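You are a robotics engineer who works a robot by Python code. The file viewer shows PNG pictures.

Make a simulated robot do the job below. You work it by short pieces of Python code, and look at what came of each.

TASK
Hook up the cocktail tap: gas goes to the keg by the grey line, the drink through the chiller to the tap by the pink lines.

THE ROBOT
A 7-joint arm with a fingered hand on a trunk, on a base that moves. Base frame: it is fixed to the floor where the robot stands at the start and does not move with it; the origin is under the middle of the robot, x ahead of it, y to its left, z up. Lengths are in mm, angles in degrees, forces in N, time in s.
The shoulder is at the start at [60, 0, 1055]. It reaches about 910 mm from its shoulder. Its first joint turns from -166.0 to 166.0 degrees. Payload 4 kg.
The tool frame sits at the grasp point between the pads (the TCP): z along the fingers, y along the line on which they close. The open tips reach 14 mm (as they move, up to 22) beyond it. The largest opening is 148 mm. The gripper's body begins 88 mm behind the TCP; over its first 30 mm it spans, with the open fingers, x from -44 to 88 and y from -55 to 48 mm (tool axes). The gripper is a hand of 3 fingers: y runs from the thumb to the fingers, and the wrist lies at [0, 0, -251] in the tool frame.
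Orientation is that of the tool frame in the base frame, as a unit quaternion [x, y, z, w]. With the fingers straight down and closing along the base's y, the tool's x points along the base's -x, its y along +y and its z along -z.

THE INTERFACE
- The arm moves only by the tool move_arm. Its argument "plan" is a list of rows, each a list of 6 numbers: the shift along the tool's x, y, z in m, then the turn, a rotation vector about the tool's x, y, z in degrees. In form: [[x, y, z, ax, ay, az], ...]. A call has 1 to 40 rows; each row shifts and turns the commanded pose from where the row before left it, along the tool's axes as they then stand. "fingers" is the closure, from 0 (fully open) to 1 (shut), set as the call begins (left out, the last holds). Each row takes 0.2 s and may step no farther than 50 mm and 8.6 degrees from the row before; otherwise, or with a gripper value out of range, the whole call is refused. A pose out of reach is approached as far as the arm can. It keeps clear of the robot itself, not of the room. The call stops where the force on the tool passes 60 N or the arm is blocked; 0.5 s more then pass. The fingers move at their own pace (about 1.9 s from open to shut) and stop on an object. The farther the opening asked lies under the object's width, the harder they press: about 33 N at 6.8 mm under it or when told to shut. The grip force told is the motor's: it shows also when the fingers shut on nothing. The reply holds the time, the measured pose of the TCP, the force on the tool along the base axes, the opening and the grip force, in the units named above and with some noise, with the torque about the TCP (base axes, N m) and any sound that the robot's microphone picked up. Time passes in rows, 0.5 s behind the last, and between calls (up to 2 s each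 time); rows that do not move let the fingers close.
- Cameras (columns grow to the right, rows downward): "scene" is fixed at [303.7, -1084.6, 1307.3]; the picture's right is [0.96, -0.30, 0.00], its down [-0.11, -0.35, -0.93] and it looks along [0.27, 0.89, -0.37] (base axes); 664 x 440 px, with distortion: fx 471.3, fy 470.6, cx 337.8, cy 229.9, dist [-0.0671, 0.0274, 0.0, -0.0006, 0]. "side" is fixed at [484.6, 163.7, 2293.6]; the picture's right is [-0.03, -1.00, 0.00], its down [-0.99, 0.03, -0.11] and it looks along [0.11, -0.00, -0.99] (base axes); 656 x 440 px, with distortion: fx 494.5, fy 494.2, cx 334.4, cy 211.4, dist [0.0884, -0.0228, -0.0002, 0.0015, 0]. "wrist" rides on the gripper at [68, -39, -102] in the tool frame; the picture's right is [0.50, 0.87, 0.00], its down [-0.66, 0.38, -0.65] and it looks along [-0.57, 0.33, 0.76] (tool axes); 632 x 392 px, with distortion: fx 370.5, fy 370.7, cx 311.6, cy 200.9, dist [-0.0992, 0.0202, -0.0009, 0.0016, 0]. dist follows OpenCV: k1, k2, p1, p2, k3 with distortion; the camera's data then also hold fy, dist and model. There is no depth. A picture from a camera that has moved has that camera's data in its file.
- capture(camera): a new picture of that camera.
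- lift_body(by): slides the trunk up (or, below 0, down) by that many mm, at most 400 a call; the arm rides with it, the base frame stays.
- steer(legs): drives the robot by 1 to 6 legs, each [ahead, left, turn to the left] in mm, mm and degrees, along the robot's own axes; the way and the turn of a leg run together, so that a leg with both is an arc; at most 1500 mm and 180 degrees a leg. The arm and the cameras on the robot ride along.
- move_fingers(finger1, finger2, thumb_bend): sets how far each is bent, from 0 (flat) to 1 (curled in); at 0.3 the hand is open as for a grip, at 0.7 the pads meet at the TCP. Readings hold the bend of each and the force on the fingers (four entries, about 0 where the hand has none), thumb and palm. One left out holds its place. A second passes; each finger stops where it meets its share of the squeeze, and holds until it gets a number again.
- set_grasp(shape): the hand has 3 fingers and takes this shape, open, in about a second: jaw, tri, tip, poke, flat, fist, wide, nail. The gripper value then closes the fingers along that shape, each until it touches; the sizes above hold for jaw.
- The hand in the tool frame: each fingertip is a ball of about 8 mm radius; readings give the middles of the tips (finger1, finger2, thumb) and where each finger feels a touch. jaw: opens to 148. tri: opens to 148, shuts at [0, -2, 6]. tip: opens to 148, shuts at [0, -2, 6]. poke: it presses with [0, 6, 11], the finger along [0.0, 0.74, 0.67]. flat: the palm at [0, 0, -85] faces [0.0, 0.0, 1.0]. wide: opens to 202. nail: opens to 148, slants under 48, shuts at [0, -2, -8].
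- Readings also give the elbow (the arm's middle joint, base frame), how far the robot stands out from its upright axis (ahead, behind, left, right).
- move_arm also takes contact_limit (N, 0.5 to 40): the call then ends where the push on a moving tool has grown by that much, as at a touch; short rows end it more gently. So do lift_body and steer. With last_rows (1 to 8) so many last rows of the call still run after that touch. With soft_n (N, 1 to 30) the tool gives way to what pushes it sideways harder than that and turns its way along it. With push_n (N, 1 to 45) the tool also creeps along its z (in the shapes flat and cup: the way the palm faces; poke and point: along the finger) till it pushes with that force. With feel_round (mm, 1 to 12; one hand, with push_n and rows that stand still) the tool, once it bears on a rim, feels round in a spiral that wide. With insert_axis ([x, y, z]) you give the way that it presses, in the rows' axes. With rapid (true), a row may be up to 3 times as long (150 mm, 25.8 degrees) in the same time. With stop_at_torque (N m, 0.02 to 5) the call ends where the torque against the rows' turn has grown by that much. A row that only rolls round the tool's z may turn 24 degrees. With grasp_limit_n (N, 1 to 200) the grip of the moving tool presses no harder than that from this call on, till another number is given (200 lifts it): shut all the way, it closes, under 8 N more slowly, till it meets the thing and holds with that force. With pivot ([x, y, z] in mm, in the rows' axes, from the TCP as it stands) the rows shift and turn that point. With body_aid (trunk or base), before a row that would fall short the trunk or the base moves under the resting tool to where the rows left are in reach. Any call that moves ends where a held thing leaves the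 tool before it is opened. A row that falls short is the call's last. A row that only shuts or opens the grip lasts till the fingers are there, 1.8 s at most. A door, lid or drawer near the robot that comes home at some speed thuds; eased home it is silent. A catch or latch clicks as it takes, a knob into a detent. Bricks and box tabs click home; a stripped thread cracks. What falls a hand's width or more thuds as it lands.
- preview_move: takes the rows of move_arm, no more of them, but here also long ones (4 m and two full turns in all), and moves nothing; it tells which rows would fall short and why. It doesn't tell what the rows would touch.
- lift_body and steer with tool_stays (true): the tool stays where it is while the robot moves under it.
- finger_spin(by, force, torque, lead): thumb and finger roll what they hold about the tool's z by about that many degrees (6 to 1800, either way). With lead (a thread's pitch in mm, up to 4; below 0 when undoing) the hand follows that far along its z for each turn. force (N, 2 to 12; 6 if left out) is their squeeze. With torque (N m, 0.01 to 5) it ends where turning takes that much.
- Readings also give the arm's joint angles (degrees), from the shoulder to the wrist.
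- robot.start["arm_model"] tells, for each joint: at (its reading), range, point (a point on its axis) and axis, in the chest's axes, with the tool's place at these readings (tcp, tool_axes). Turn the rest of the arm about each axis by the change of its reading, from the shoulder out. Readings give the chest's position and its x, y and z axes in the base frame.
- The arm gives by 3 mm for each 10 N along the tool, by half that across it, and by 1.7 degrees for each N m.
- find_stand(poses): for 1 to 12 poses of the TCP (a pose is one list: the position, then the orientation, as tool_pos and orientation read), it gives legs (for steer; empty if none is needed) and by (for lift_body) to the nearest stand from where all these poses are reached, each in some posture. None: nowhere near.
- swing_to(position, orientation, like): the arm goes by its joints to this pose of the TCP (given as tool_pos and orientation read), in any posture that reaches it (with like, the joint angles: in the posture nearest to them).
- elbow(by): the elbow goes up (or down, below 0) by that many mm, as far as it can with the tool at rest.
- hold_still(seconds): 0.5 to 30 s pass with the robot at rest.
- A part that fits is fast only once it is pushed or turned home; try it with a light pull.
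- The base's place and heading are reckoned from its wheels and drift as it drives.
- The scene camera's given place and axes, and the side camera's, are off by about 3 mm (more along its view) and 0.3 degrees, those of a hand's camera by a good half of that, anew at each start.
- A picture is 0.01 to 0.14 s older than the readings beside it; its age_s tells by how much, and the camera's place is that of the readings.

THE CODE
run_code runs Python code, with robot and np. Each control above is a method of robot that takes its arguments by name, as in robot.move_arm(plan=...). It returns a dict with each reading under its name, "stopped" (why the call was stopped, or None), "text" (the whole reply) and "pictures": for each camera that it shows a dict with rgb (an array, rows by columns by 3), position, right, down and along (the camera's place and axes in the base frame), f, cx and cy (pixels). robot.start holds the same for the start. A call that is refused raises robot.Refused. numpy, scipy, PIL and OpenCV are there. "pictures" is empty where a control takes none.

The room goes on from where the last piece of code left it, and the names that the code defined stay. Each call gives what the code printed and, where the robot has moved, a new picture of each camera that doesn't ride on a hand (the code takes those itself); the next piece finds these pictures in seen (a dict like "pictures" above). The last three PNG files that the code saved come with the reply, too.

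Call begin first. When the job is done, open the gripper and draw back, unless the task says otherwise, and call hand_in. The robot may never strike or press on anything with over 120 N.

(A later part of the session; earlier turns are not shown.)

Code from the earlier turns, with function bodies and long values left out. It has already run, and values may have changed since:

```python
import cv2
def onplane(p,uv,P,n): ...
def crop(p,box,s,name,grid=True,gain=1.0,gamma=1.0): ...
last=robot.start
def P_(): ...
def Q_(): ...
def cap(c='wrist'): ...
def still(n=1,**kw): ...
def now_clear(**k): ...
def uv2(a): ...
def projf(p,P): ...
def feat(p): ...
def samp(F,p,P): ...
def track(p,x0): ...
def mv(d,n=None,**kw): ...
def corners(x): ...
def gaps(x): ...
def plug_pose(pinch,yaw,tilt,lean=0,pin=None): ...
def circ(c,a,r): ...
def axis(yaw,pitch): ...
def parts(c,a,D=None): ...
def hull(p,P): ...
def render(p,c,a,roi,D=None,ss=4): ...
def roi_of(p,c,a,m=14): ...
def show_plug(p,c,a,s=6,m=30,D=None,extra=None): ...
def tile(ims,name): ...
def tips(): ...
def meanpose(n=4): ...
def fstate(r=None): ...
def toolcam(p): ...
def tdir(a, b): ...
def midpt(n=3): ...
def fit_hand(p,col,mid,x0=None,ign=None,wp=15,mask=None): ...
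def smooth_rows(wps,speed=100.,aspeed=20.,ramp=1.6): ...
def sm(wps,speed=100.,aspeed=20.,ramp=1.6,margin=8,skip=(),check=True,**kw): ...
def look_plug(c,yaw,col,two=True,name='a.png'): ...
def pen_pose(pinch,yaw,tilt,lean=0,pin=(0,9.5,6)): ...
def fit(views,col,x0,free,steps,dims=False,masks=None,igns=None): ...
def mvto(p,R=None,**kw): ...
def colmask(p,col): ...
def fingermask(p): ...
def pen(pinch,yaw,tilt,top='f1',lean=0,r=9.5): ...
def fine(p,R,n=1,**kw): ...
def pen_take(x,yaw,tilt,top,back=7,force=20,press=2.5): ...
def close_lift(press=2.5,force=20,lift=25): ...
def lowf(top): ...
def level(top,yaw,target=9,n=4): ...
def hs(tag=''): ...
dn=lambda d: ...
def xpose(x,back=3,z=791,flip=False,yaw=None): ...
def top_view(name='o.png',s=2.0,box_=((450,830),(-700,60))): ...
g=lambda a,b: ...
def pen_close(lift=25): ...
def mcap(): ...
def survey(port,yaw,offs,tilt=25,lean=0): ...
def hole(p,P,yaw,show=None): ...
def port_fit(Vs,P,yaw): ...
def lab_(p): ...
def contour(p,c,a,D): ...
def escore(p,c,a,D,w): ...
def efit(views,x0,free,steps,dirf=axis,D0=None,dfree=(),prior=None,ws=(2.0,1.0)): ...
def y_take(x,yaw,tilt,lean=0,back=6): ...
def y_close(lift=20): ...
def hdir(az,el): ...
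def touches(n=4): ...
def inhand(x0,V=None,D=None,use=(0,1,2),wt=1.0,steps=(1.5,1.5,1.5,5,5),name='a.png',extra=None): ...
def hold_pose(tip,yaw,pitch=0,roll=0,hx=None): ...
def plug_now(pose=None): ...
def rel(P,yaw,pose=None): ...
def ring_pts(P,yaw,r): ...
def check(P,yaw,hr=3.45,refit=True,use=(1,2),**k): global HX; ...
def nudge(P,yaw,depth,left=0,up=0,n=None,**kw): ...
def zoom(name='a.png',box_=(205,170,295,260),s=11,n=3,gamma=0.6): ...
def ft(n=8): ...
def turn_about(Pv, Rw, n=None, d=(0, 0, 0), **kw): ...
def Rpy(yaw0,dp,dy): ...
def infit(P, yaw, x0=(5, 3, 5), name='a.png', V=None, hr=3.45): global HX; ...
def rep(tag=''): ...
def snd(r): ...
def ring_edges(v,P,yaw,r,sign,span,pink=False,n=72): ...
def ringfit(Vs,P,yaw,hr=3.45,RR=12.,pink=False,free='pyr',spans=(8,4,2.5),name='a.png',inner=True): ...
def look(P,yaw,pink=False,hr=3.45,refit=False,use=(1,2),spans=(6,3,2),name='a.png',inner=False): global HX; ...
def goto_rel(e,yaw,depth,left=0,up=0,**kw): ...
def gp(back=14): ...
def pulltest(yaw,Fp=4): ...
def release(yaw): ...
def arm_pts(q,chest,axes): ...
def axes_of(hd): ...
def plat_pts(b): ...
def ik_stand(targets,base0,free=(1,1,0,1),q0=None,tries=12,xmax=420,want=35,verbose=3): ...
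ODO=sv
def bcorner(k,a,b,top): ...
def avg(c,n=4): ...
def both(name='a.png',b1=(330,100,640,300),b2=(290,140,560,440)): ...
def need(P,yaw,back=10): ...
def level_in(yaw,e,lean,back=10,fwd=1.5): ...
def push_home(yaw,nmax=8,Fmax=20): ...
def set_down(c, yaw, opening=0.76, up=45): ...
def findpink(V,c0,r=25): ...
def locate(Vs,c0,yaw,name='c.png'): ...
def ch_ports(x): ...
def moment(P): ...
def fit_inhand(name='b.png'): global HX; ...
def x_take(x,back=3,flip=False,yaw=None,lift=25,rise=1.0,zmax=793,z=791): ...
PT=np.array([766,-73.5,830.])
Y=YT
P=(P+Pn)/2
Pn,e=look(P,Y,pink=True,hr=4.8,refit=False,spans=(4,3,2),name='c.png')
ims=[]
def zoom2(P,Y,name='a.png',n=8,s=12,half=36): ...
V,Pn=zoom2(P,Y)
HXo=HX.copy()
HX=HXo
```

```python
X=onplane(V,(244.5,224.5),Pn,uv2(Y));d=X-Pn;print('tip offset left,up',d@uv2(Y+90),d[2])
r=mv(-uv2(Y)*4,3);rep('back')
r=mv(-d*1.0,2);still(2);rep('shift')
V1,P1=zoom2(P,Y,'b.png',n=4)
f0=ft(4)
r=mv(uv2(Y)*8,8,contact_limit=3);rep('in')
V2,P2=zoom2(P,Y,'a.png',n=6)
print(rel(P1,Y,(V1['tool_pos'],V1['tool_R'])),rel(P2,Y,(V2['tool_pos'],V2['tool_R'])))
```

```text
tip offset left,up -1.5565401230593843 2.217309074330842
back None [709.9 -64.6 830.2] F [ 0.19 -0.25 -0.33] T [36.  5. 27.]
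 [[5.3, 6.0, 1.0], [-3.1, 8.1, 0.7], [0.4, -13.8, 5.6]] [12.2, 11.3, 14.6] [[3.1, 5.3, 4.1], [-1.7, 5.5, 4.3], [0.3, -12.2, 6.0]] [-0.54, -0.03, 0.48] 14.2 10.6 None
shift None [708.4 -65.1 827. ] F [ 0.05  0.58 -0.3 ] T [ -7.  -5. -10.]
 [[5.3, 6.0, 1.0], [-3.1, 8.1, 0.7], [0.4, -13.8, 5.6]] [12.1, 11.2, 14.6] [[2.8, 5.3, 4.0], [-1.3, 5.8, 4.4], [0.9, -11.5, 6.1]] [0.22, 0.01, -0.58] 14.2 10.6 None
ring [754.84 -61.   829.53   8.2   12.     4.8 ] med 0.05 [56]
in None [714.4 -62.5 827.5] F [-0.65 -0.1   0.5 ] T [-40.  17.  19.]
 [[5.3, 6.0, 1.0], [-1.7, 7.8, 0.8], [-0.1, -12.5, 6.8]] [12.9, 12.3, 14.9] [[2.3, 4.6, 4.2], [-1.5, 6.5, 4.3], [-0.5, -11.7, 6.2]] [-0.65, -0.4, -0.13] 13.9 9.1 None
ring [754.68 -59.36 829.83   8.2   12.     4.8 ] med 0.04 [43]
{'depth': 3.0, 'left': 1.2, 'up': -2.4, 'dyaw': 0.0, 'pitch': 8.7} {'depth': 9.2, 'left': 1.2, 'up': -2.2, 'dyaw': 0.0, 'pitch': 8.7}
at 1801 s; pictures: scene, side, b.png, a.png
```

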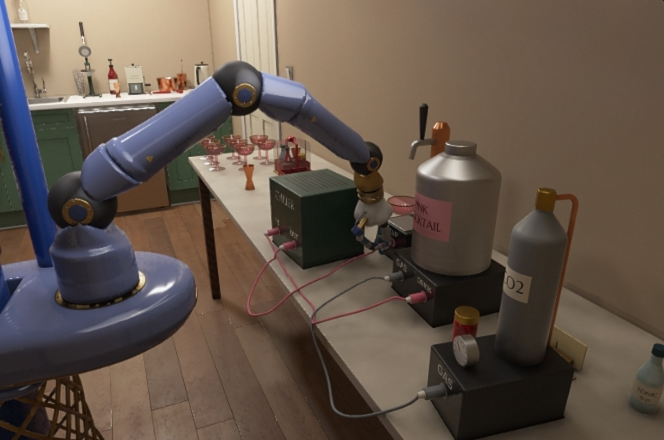

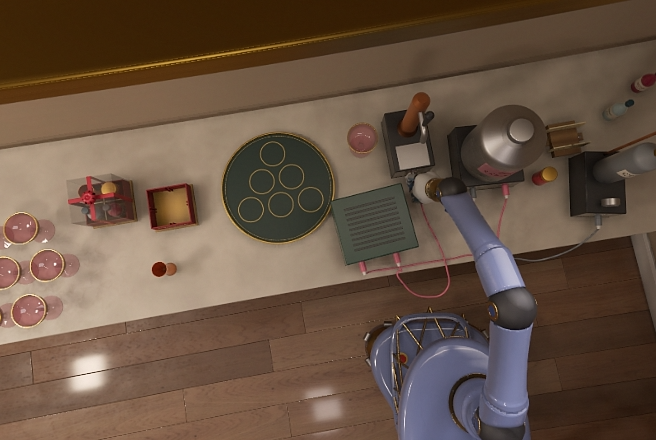

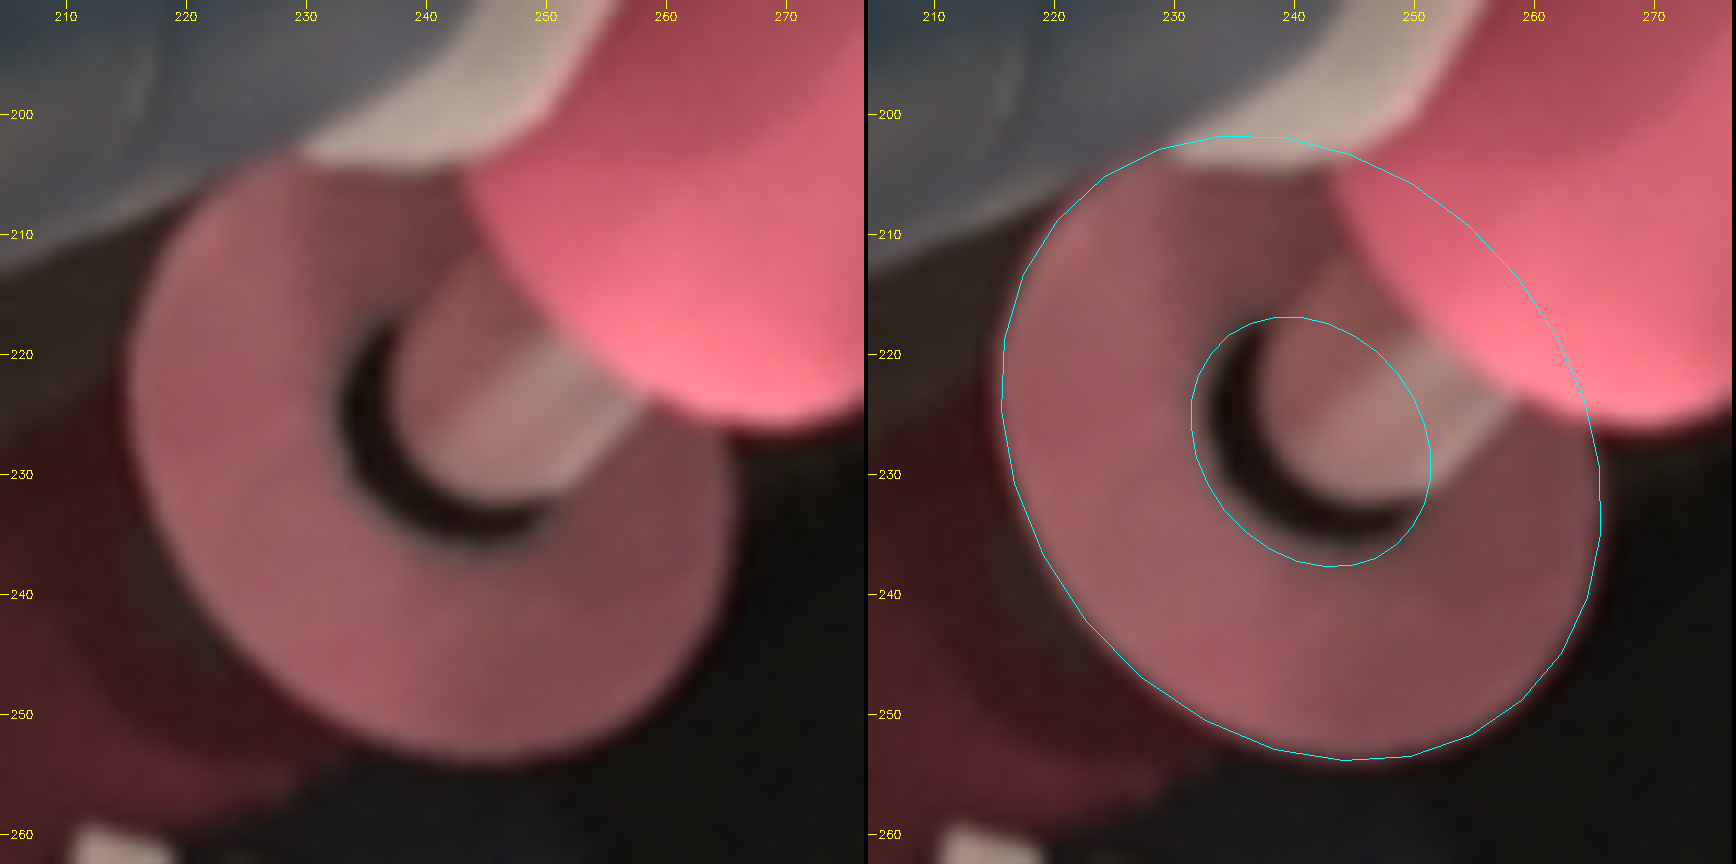

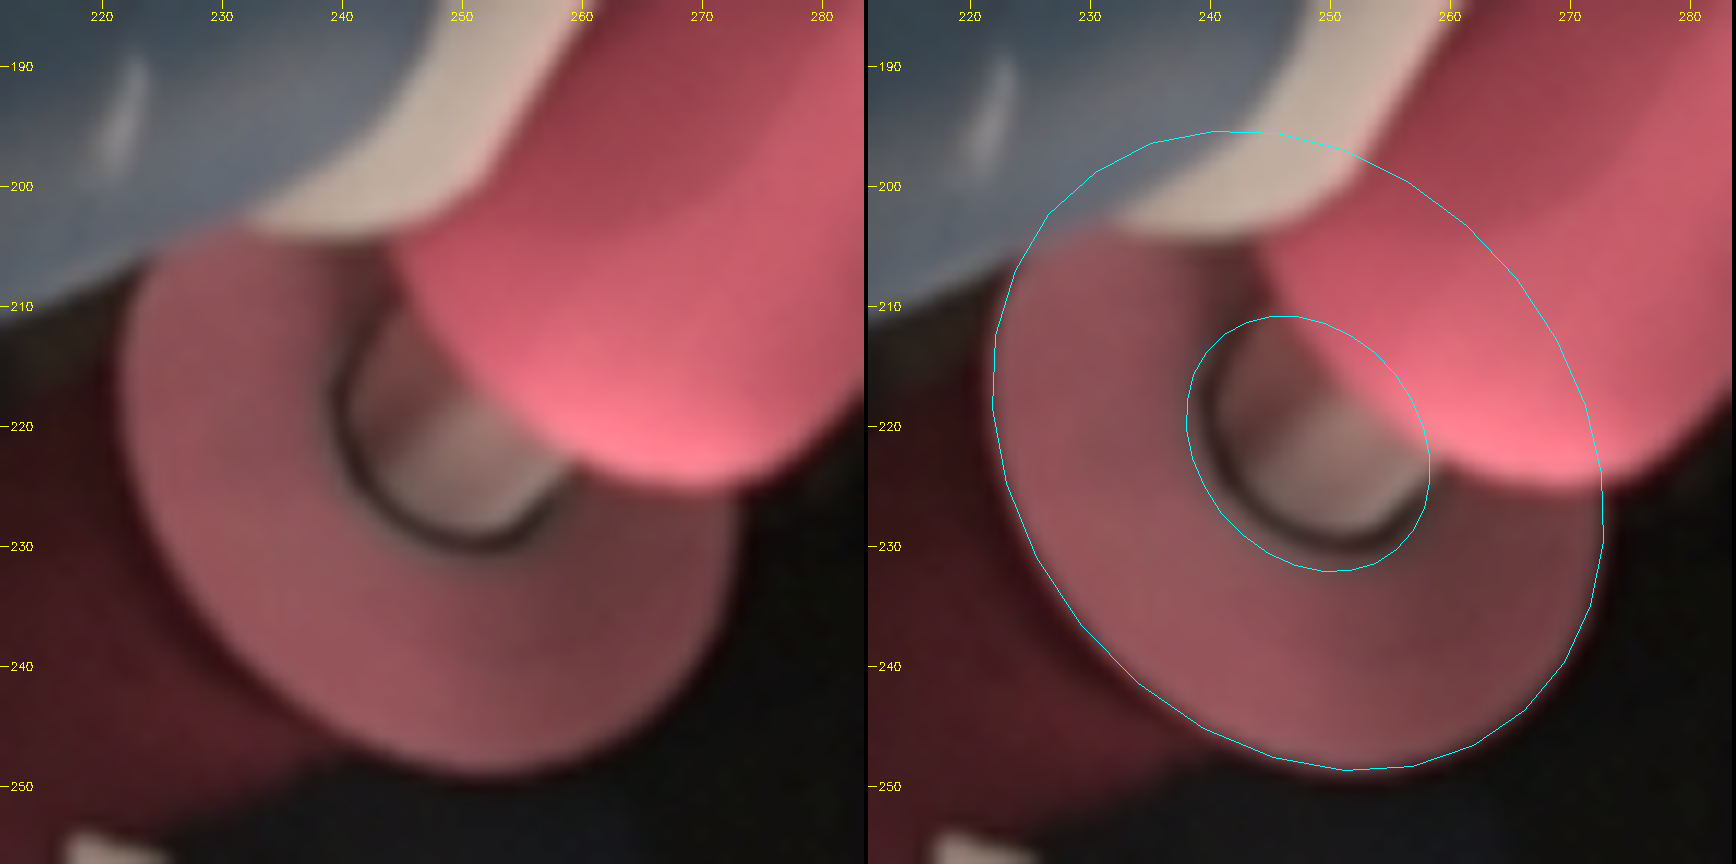

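```python
y=infit(P2,Y,x0=(4,0,10),name='b.png',V=V2,hr=4.8)
e=rel(P2,Y,(V2['tool_pos'],V2['tool_R']));print(e);hs();print(now_clear())
P=P2.copy();ODO[0]=np.r_[(PT-P)[:2],0]
print(np.degrees(np.arcsin(Q_().apply([0,0,1])@uv2(Y))))
```

```text
depth,dyaw,pitch,off [ 5.67 -0.75 12.67  0.02  0.23  0.55] score 119.9 HX [-15.12  -5.     6.58 186.88   2.04]
{'depth': 6.1, 'left': -0.1, 'up': 1.5, 'dyaw': -0.8, 'pitch': 12.7}
 [[5.3, 6.0, 1.0], [-1.7, 7.8, 0.8], [-0.1, -12.5, 6.8]] [12.9, 12.4, 14.8] [[3.5, 5.1, 5.0], [-0.5, 5.5, 4.6], [-0.1, -11.9, 5.8]] [-0.57, -0.17, -0.45] 13.9 9.1 None
[(8, 'tap', 'f2'), (24, 'chiller', 'palm'), (31, 'table', 'thtip'), (69, 'kegbase', 'th')]
14.643595079635961
at 1802 s; pictures: scene, side, b.png
```

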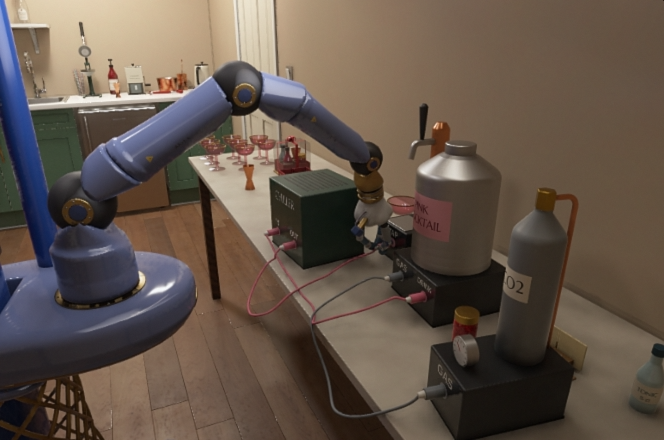

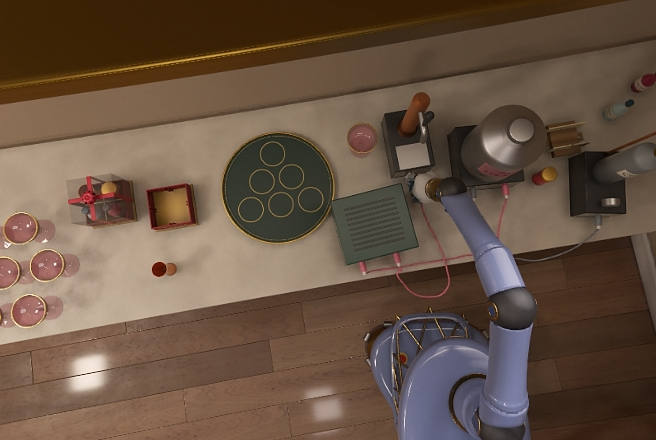

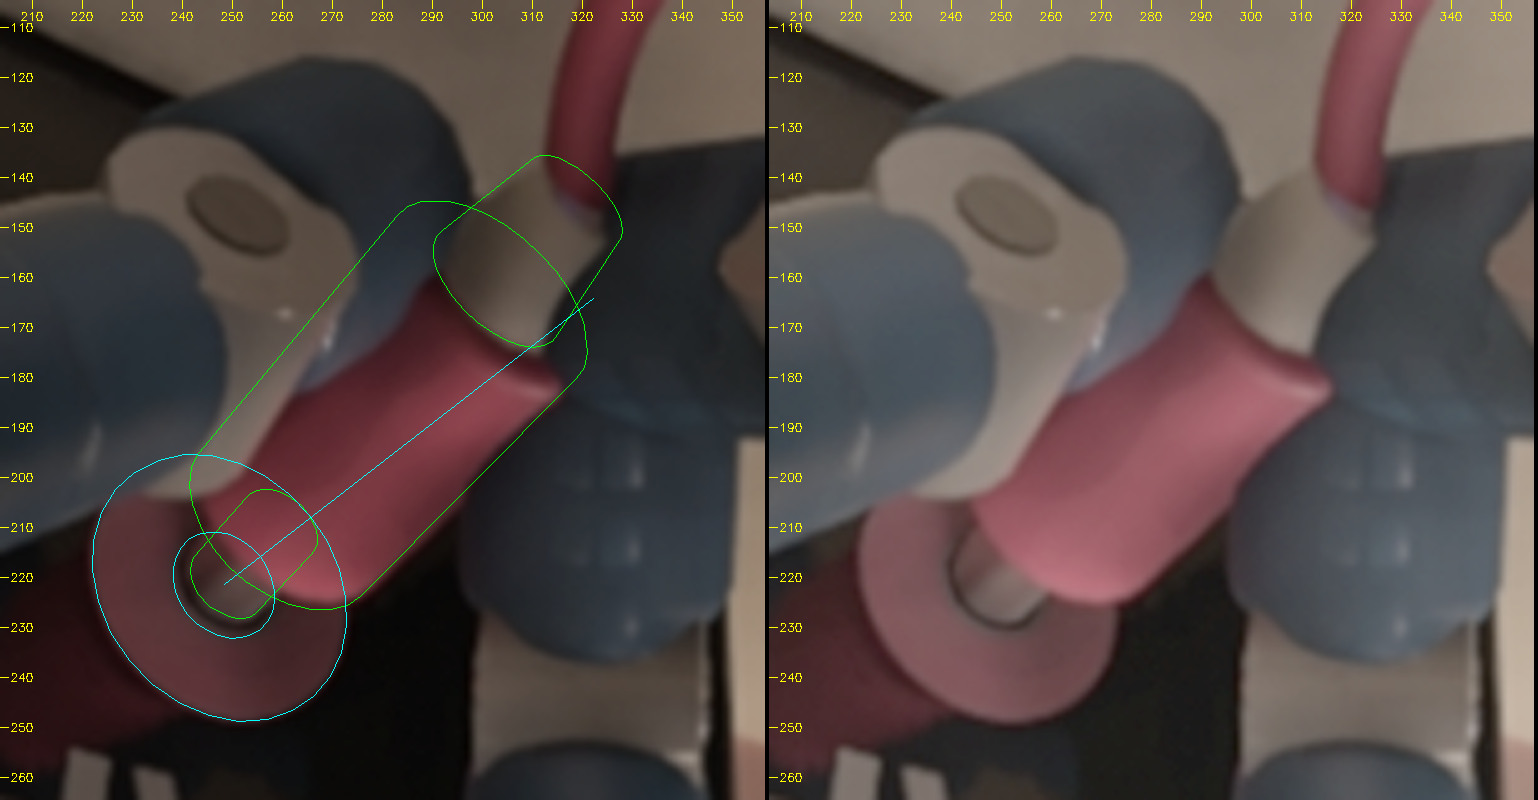

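```python
e2=dict(depth=5,dyaw=0,pitch=7.5)
HX=np.array([-16.5,-5,7.5,186.8,6])
level_in(Y,e2,6,back=17,fwd=2.5)
moment(P)
V2,P2=zoom2(P,Y,'a.png',n=4)
y=infit(P2,Y,x0=(7,0,3),name='b.png',V=V2,hr=4.8);print(now_clear())
```

```text
level None [714.9 -65.3 832. ] F [-4.42 -2.1  -3.07] T [-37. 107. -61.]
 [[5.3, 5.0, 2.9], [-1.1, 7.6, 1.3], [-0.1, -12.5, 6.8]] [0.0, 0.0, 21.8] [None, None, [-0.4, -12.0, 7.5]] [-4.36, -2.4, -3.34] 19.8 8.2 None
F along,left,up [-4.77 -1.54 -3.28] M at hole (roll,about left,yaw) [-18.15  -3.14  10.78] tcp [714.9 -65.3 832.1]
ring [752.3  -63.03 831.45   8.2   12.     4.8 ] med 0.06 [34]
depth,dyaw,pitch,off [5.67 4.11 2.56 0.19 0.19 0.07] score 113.5 HX [-10.9   -6.68   5.13 184.41  18.55]
[(17, 'tap', 'f2'), (28, 'chiller', 'palm'), (36, 'table', 'thtip'), (64, 'kegbase', 'th')]
at 1810 s; pictures: scene, side, a.png, b.png
```

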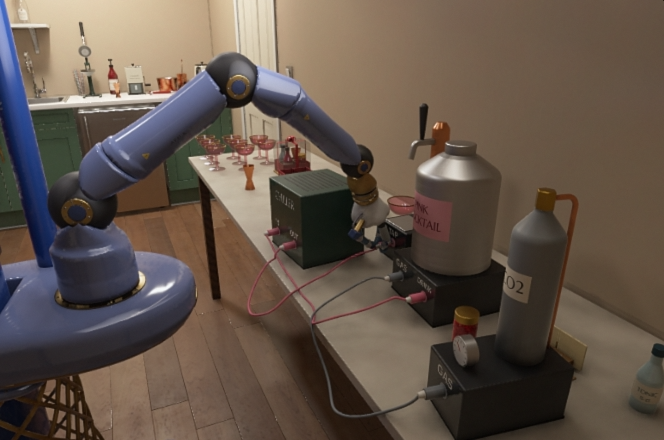

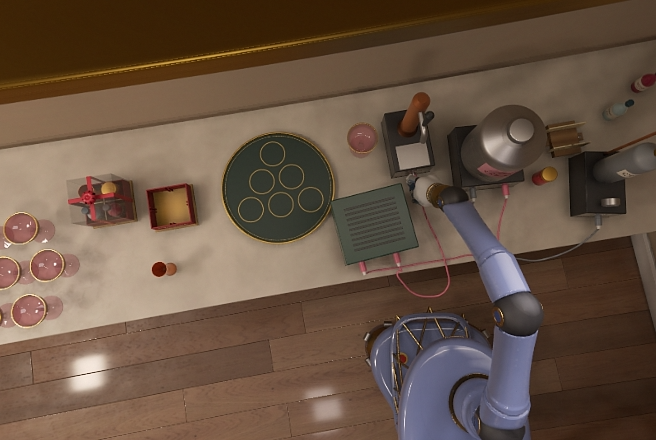

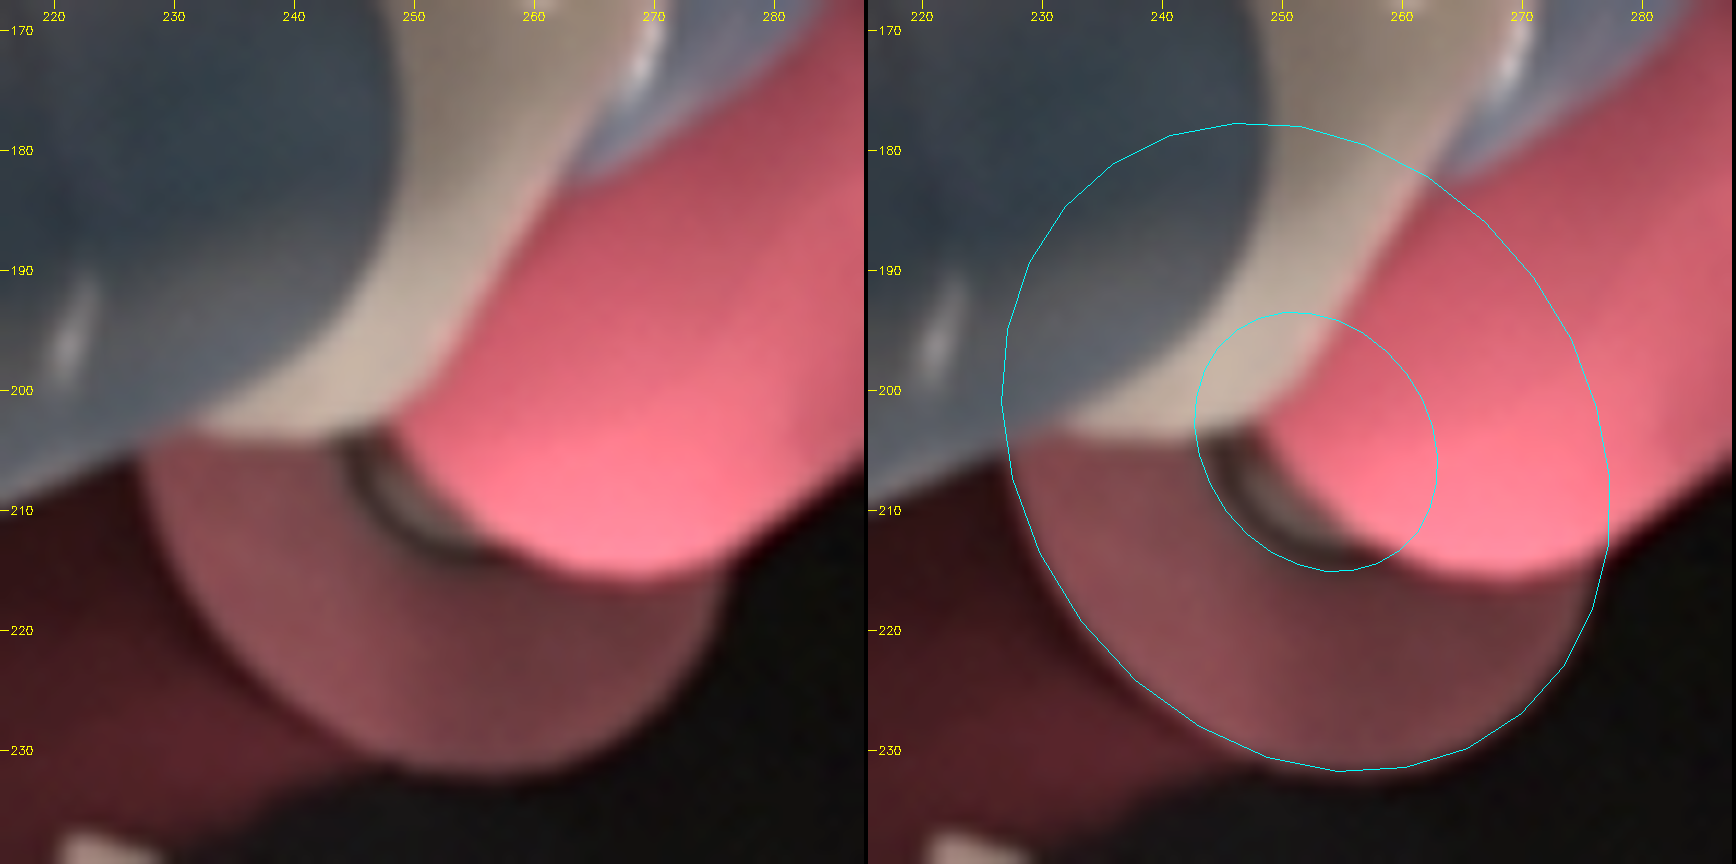

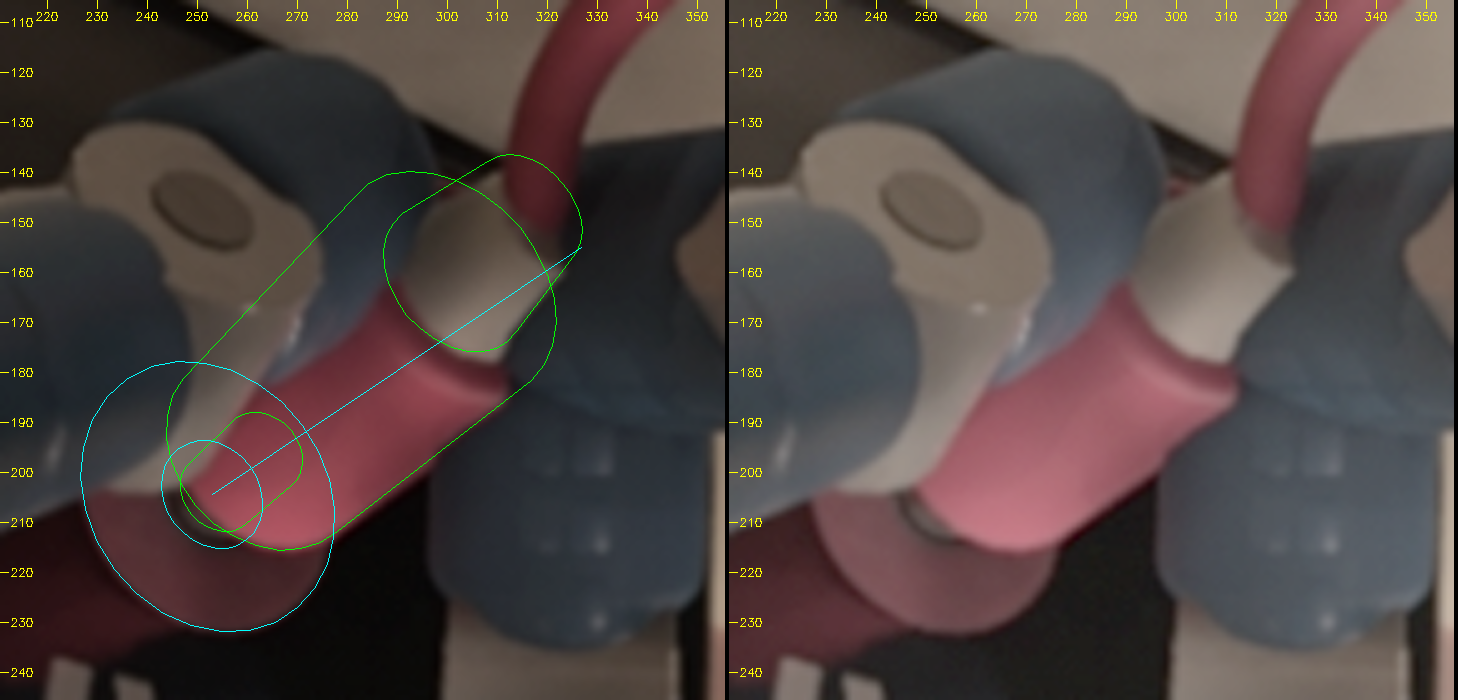

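```python
def adm_push(Y,n=8,step=1.3,k=0.25,Fmax=20):
    a,l=uv2(Y),uv2(Y+90)
    f1=ft(3);F=f1[0]-f0[0]
    for i in range(n):
        lat=F-a*(F@a);d=np.clip(lat*k,-1,1)+a*(step if np.linalg.norm(lat)<3.5 else 0.3)
        r=mv(d,3,contact_limit=10);s_=snd(r);f1=ft(3);s_+=snd(last);F=f1[0]-f0[0];T=1000*(f1[1]-f0[1]);pm=P_();M=T-np.cross(P-pm,F)
        print(i,pm,'F',np.array([F@a,F@l,F[2]]).round(1),'M',np.array([M@a,M@l,M[2]]).round(0),last['opening'],last['gripper_force'],s_)
        if s_: return True
        if np.linalg.norm(F)>Fmax: return False
    return False
ok=adm_push(Y,5)
V2,P2=zoom2(P,Y,None,n=3) if False else (None,None)
zoom('a.png',box_=(210,120,350,250),s=7);hs()
```

```text
0 [715.9 -64.  830.5] F [-4.5 -0.5 -2.7] M [ -4.  -2. -10.] 8.2 20.2 []
1 [716.3 -63.7 830. ] F [-6.4 -1.5 -2.6] M [-11.   4.  10.] 8.2 20.1 []
2 [718.2 -63.3 831.4] F [-6.2 -0.7 -1.5] M [ -9.  21. -14.] 8.2 19.8 []
3 [717.4 -63.8 829.2] F [-6.7 -1.3 -1.4] M [-28.  54.  -6.] 8.2 19.7 []
4 [718.2 -63.5 829.9] F [-9.3 -0.3 -1.3] M [-23.  37. -53.] 8.2 19.7 []
 [[5.3, 5.0, 2.9], [-1.1, 7.6, 1.3], [-0.1, -12.5, 6.8]] [22.8, 18.6, 21.0] [[3.1, 4.4, 4.6], [0.9, 6.3, 6.1], [0.5, -11.7, 6.5]] [-8.71, -1.84, -1.43] 19.7 8.2 None
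at 1820 s; pictures: scene, side, a.png
```

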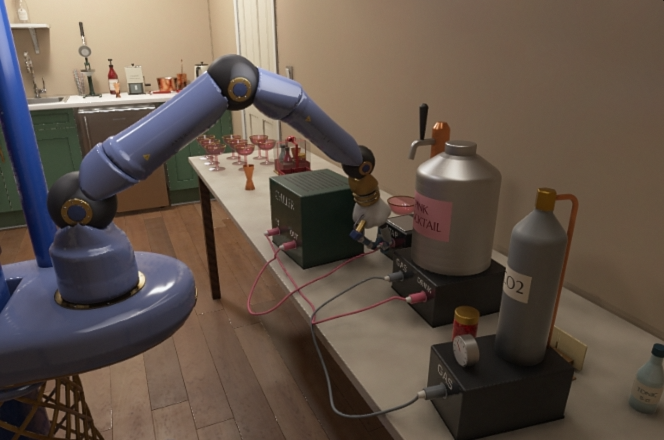

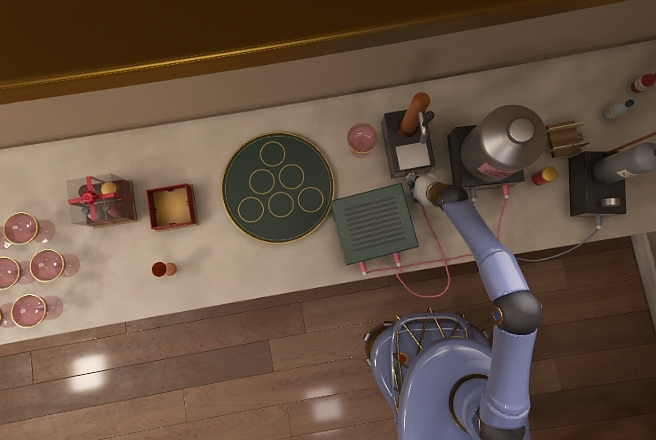

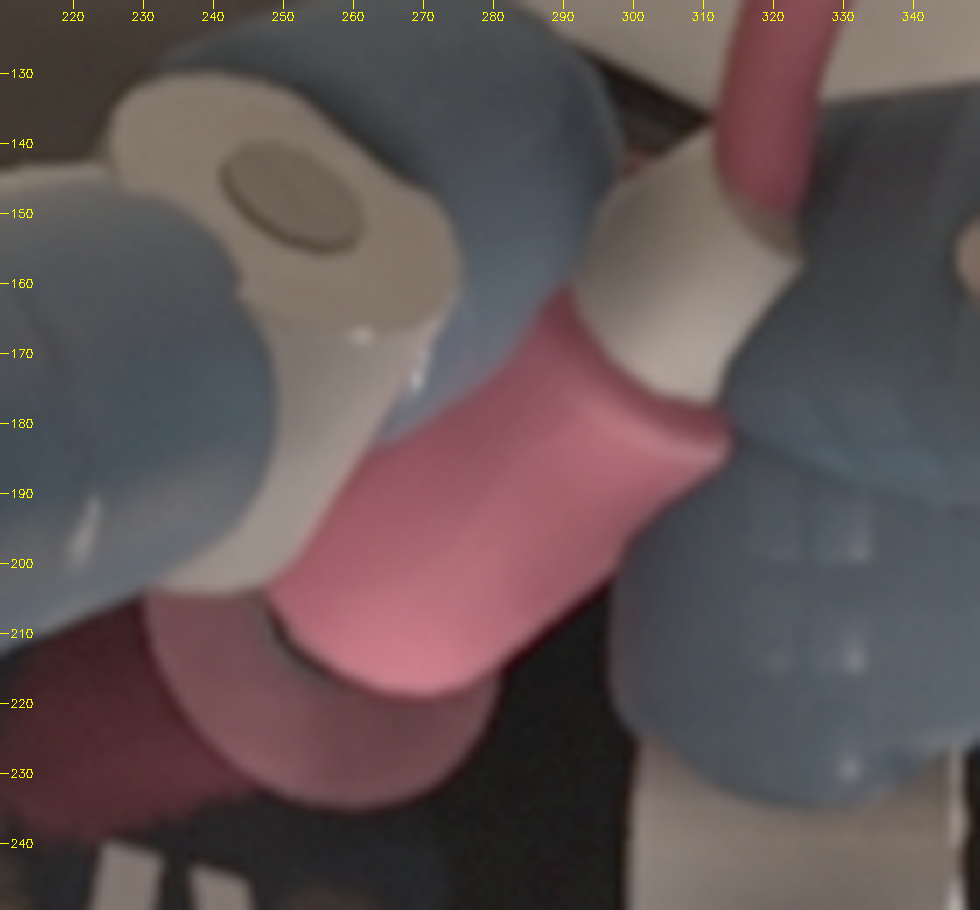

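```python
ok=adm_push(Y,7,step=1.5,k=0.15,Fmax=19)
zoom('a.png',box_=(210,120,350,250),s=7);hs();print(now_clear())
```

```text
0 [718.5 -63.6 829.7] F [-11.1   0.2  -0. ] M [ 10.  94. -40.] 8.2 20.9 []
1 [719.6 -63.3 830.1] F [-15.1  -0.7  -0.2] M [-23. 106. -24.] 8.4 20.3 []
2 [720.1 -63.4 830.5] F [-17.7   0.1  -1.1] M [-26. 110. -58.] 8.4 20.5 []
3 [720.4 -65.5 829.4] F [-20.6   0.2   0.1] M [ -28.  191. -120.] 8.3 19.9 []
 [[6.2, 4.9, 3.1], [0.3, 8.9, 1.4], [-0.1, -12.5, 6.8]] [27.0, 18.8, 21.6] [[3.6, 5.0, 5.3], [2.4, 6.6, 4.6], [0.0, -11.7, 5.4]] [-20.53, -3.35, -0.03] 19.9 8.3 None
[(11, 'tap', 'f2'), (29, 'chiller', 'palm'), (33, 'table', 'thtip'), (64, 'kegbase', 'th')]
at 1827 s; pictures: scene, side, a.png
```

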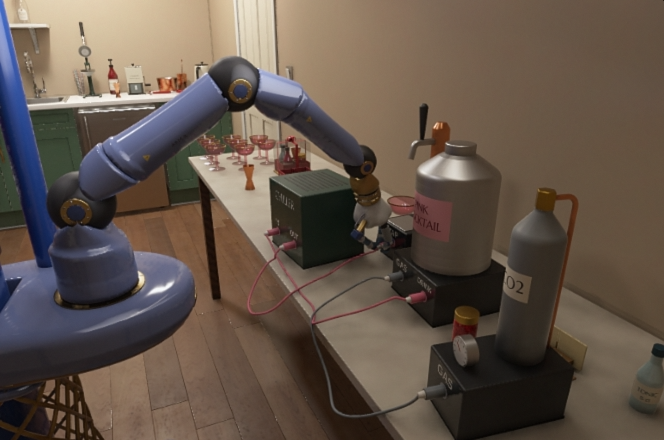

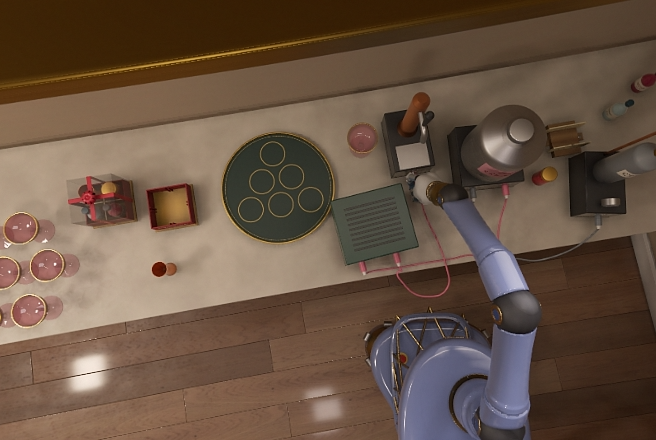

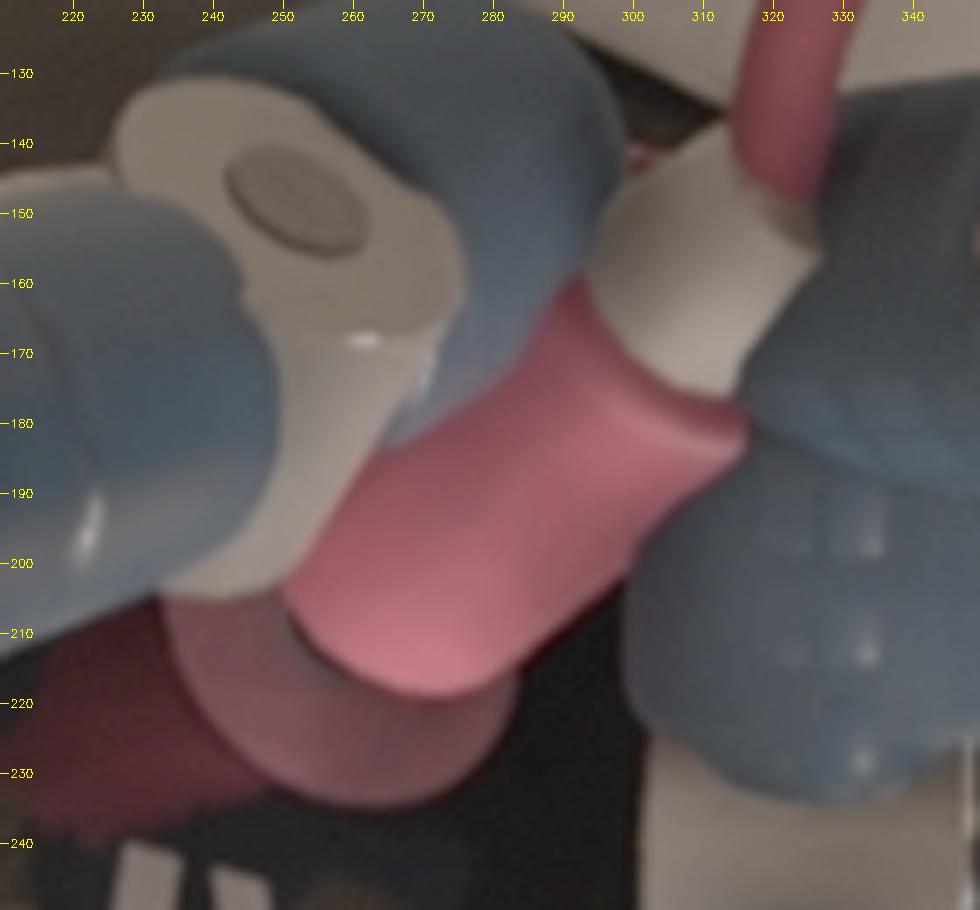

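```python
r=mv(-uv2(Y)*3.5,4);moment(P)
r=turn_about(P,Rpy(Y,-4,-3),n=6,contact_limit=10);print(r['stopped'],snd(r));moment(P)
V2,P2=zoom2(P,Y,'a.png',n=4);hs();print(now_clear())
HXs=HX.copy();y=infit(P2,Y,x0=(9,0,3),name='b.png',V=V2,hr=4.8)
```

```text
F along,left,up [-12.54   0.21  -0.18] M at hole (roll,about left,yaw) [ -21.75  111.07 -107.24] tcp [720.1 -65.7 829.5]
None []
F along,left,up [-9.41 -0.77 -1.45] M at hole (roll,about left,yaw) [-28.89  22.48 -13.18] tcp [720.45 -62.3  831.7 ]
ring [755.76 -59.43 829.55   8.2   12.     4.8 ] med 0.05 [39]
 [[6.2, 4.9, 3.1], [0.3, 8.9, 1.4], [-0.1, -12.5, 6.8]] [24.2, 19.5, 21.6] [[3.8, 5.9, 4.6], [2.2, 7.4, 6.2], [-0.6, -11.9, 5.8]] [-9.45, -2.96, -1.19] 20.0 8.3 None
[(7, 'tap', 'f2'), (25, 'chiller', 'palm'), (35, 'table', 'thtip'), (67, 'kegbase', 'th')]
depth,dyaw,pitch,off [11.73  1.28  5.94  0.6  -0.31 -0.02] score 105.0 HX [-14.57  -4.12   8.76 183.29  11.4 ]
at 1836 s; pictures: scene, side, a.png, b.png
```

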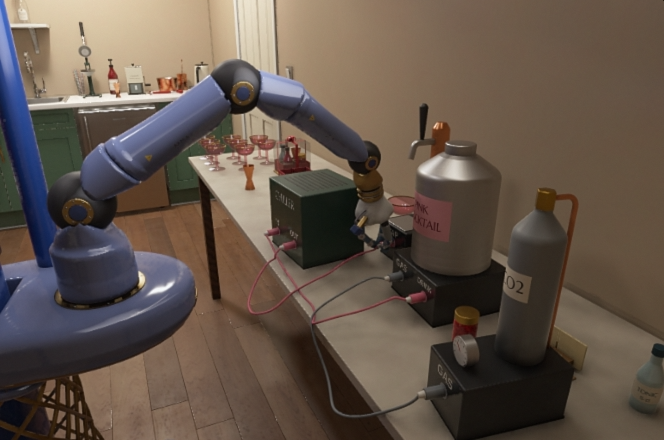

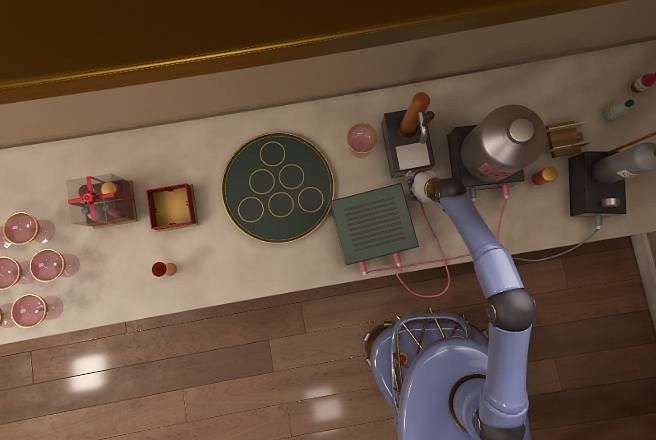

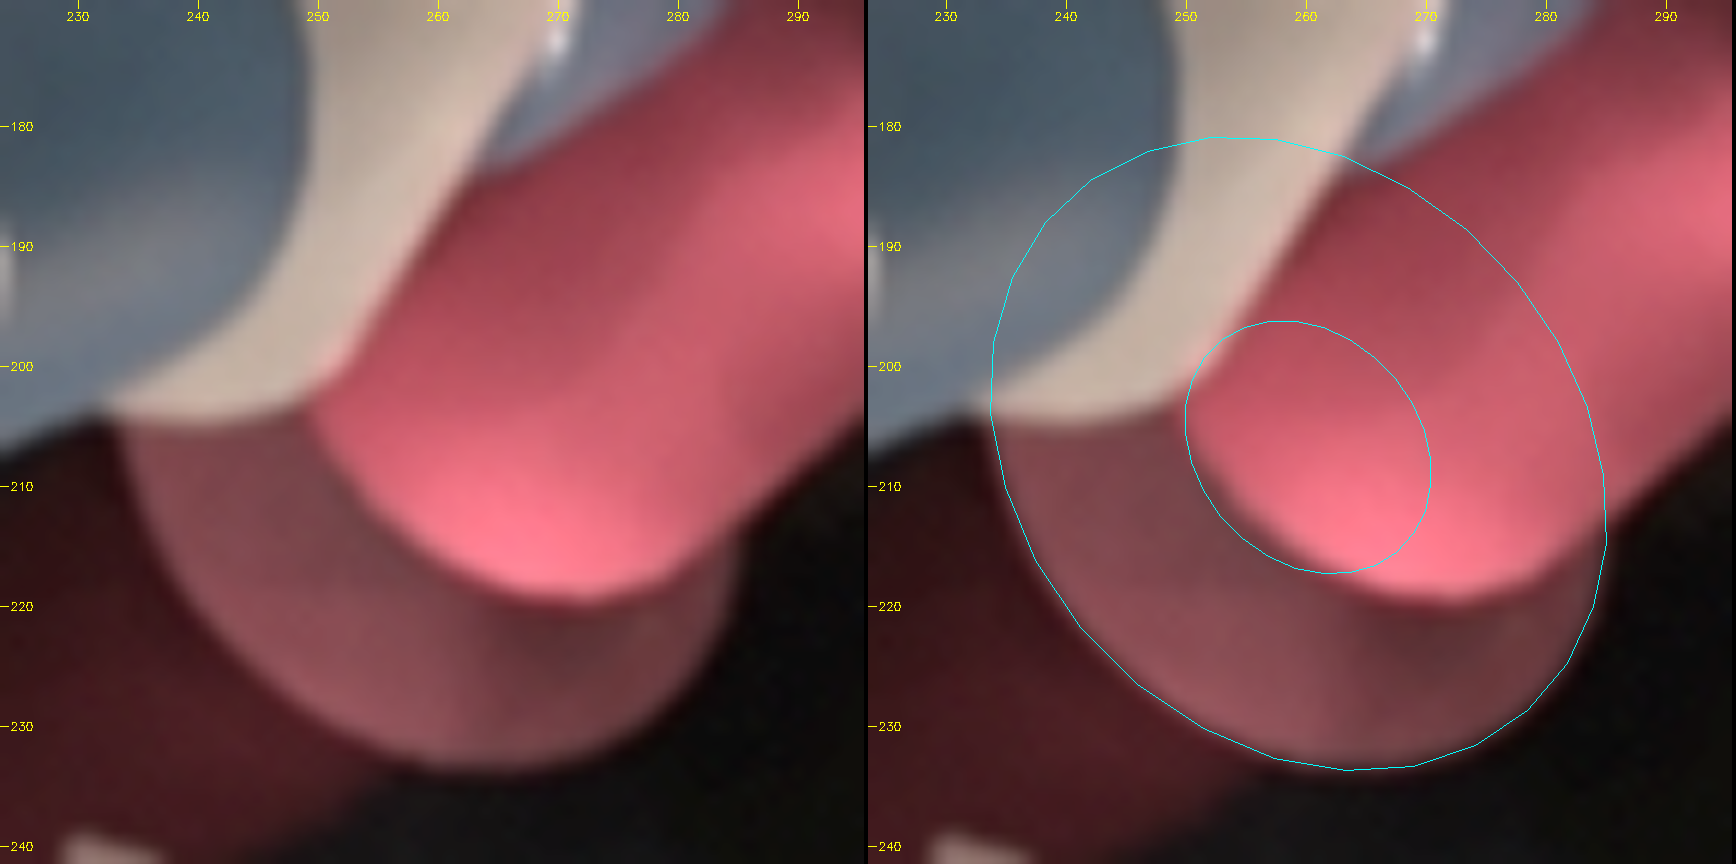

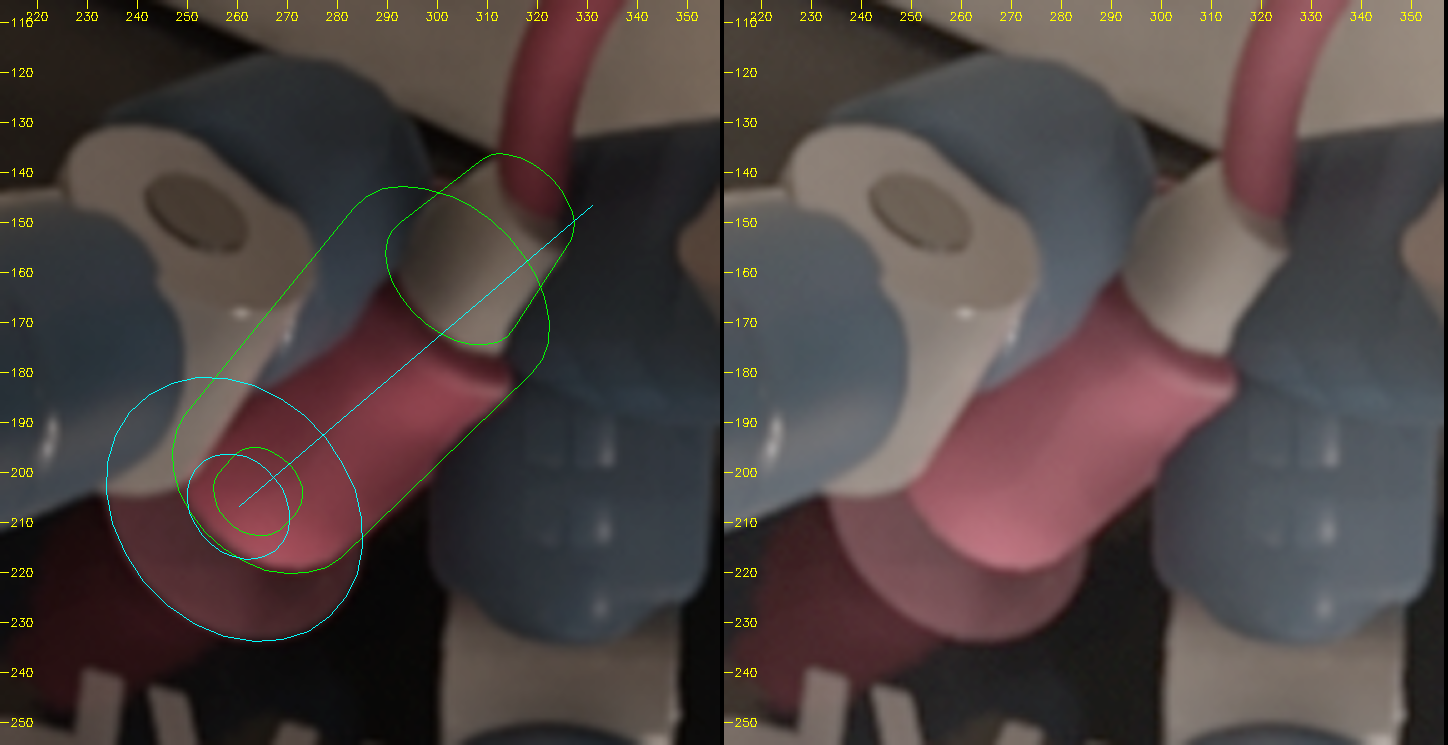

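```python
def mom_push(Y,P,n=6,step=1.5,k=0.012,Fmax=20):
    a,l=uv2(Y),uv2(Y+90)
    def meas():
        f1=ft(3);F=f1[0]-f0[0];T=1000*(f1[1]-f0[1]);pm=P_();return F,T-np.cross(P-pm,F),pm
    F,M,pm=meas()
    for i in range(n):
        d=l*np.clip(-k*M[2],-1,1)+[0,0,np.clip(k*(M@l),-1,1)]+a*step
        r=mv(d,3,contact_limit=10);s_=snd(r);F,M,pm=meas();s_+=snd(last)
        print(i,pm,'F',np.array([F@a,F@l,F[2]]).round(1),'M',np.array([M@a,M@l,M[2]]).round(0),last['opening'],last['gripper_force'],s_,now_clear(top=1))
        if s_: return True
        if np.linalg.norm(F)>Fmax: return False
    return False
ok=mom_push(Y,P,6)
zoom('a.png',box_=(210,120,350,250),s=7);hs()
```

```text
0 [722.3 -61.9 831.9] F [-11.2  -0.9  -1.5] M [-22.  46.  -9.] 8.3 20.0 [] [(6, 'tap', 'f2')]
1 [723.4 -62.  832.7] F [-12.6  -1.3  -1.8] M [ -4.  36. -10.] 8.2 19.8 [] [(5, 'tap', 'f2')]
2 [725.1 -63.2 832.8] F [-13.9  -1.2  -2.5] M [ -5.  21. -53.] 8.2 20.6 [] [(4, 'tap', 'f2')]
3 [726.6 -62.4 833.3] F [-11.6  -2.1  -2.8] M [-17.  16. -31.] 8.2 19.9 ['heard: snap'] [(3, 'tap', 'f2')]
 [[6.2, 4.9, 3.1], [0.3, 8.9, 1.4], [-0.1, -12.5, 6.8]] [24.7, 20.0, 23.1] [[4.3, 5.2, 4.7], [1.9, 7.3, 6.0], [-0.6, -12.3, 5.6]] [-11.18, -3.98, -2.23] 19.9 8.2 None
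at 1844 s; pictures: scene, side, a.png
```

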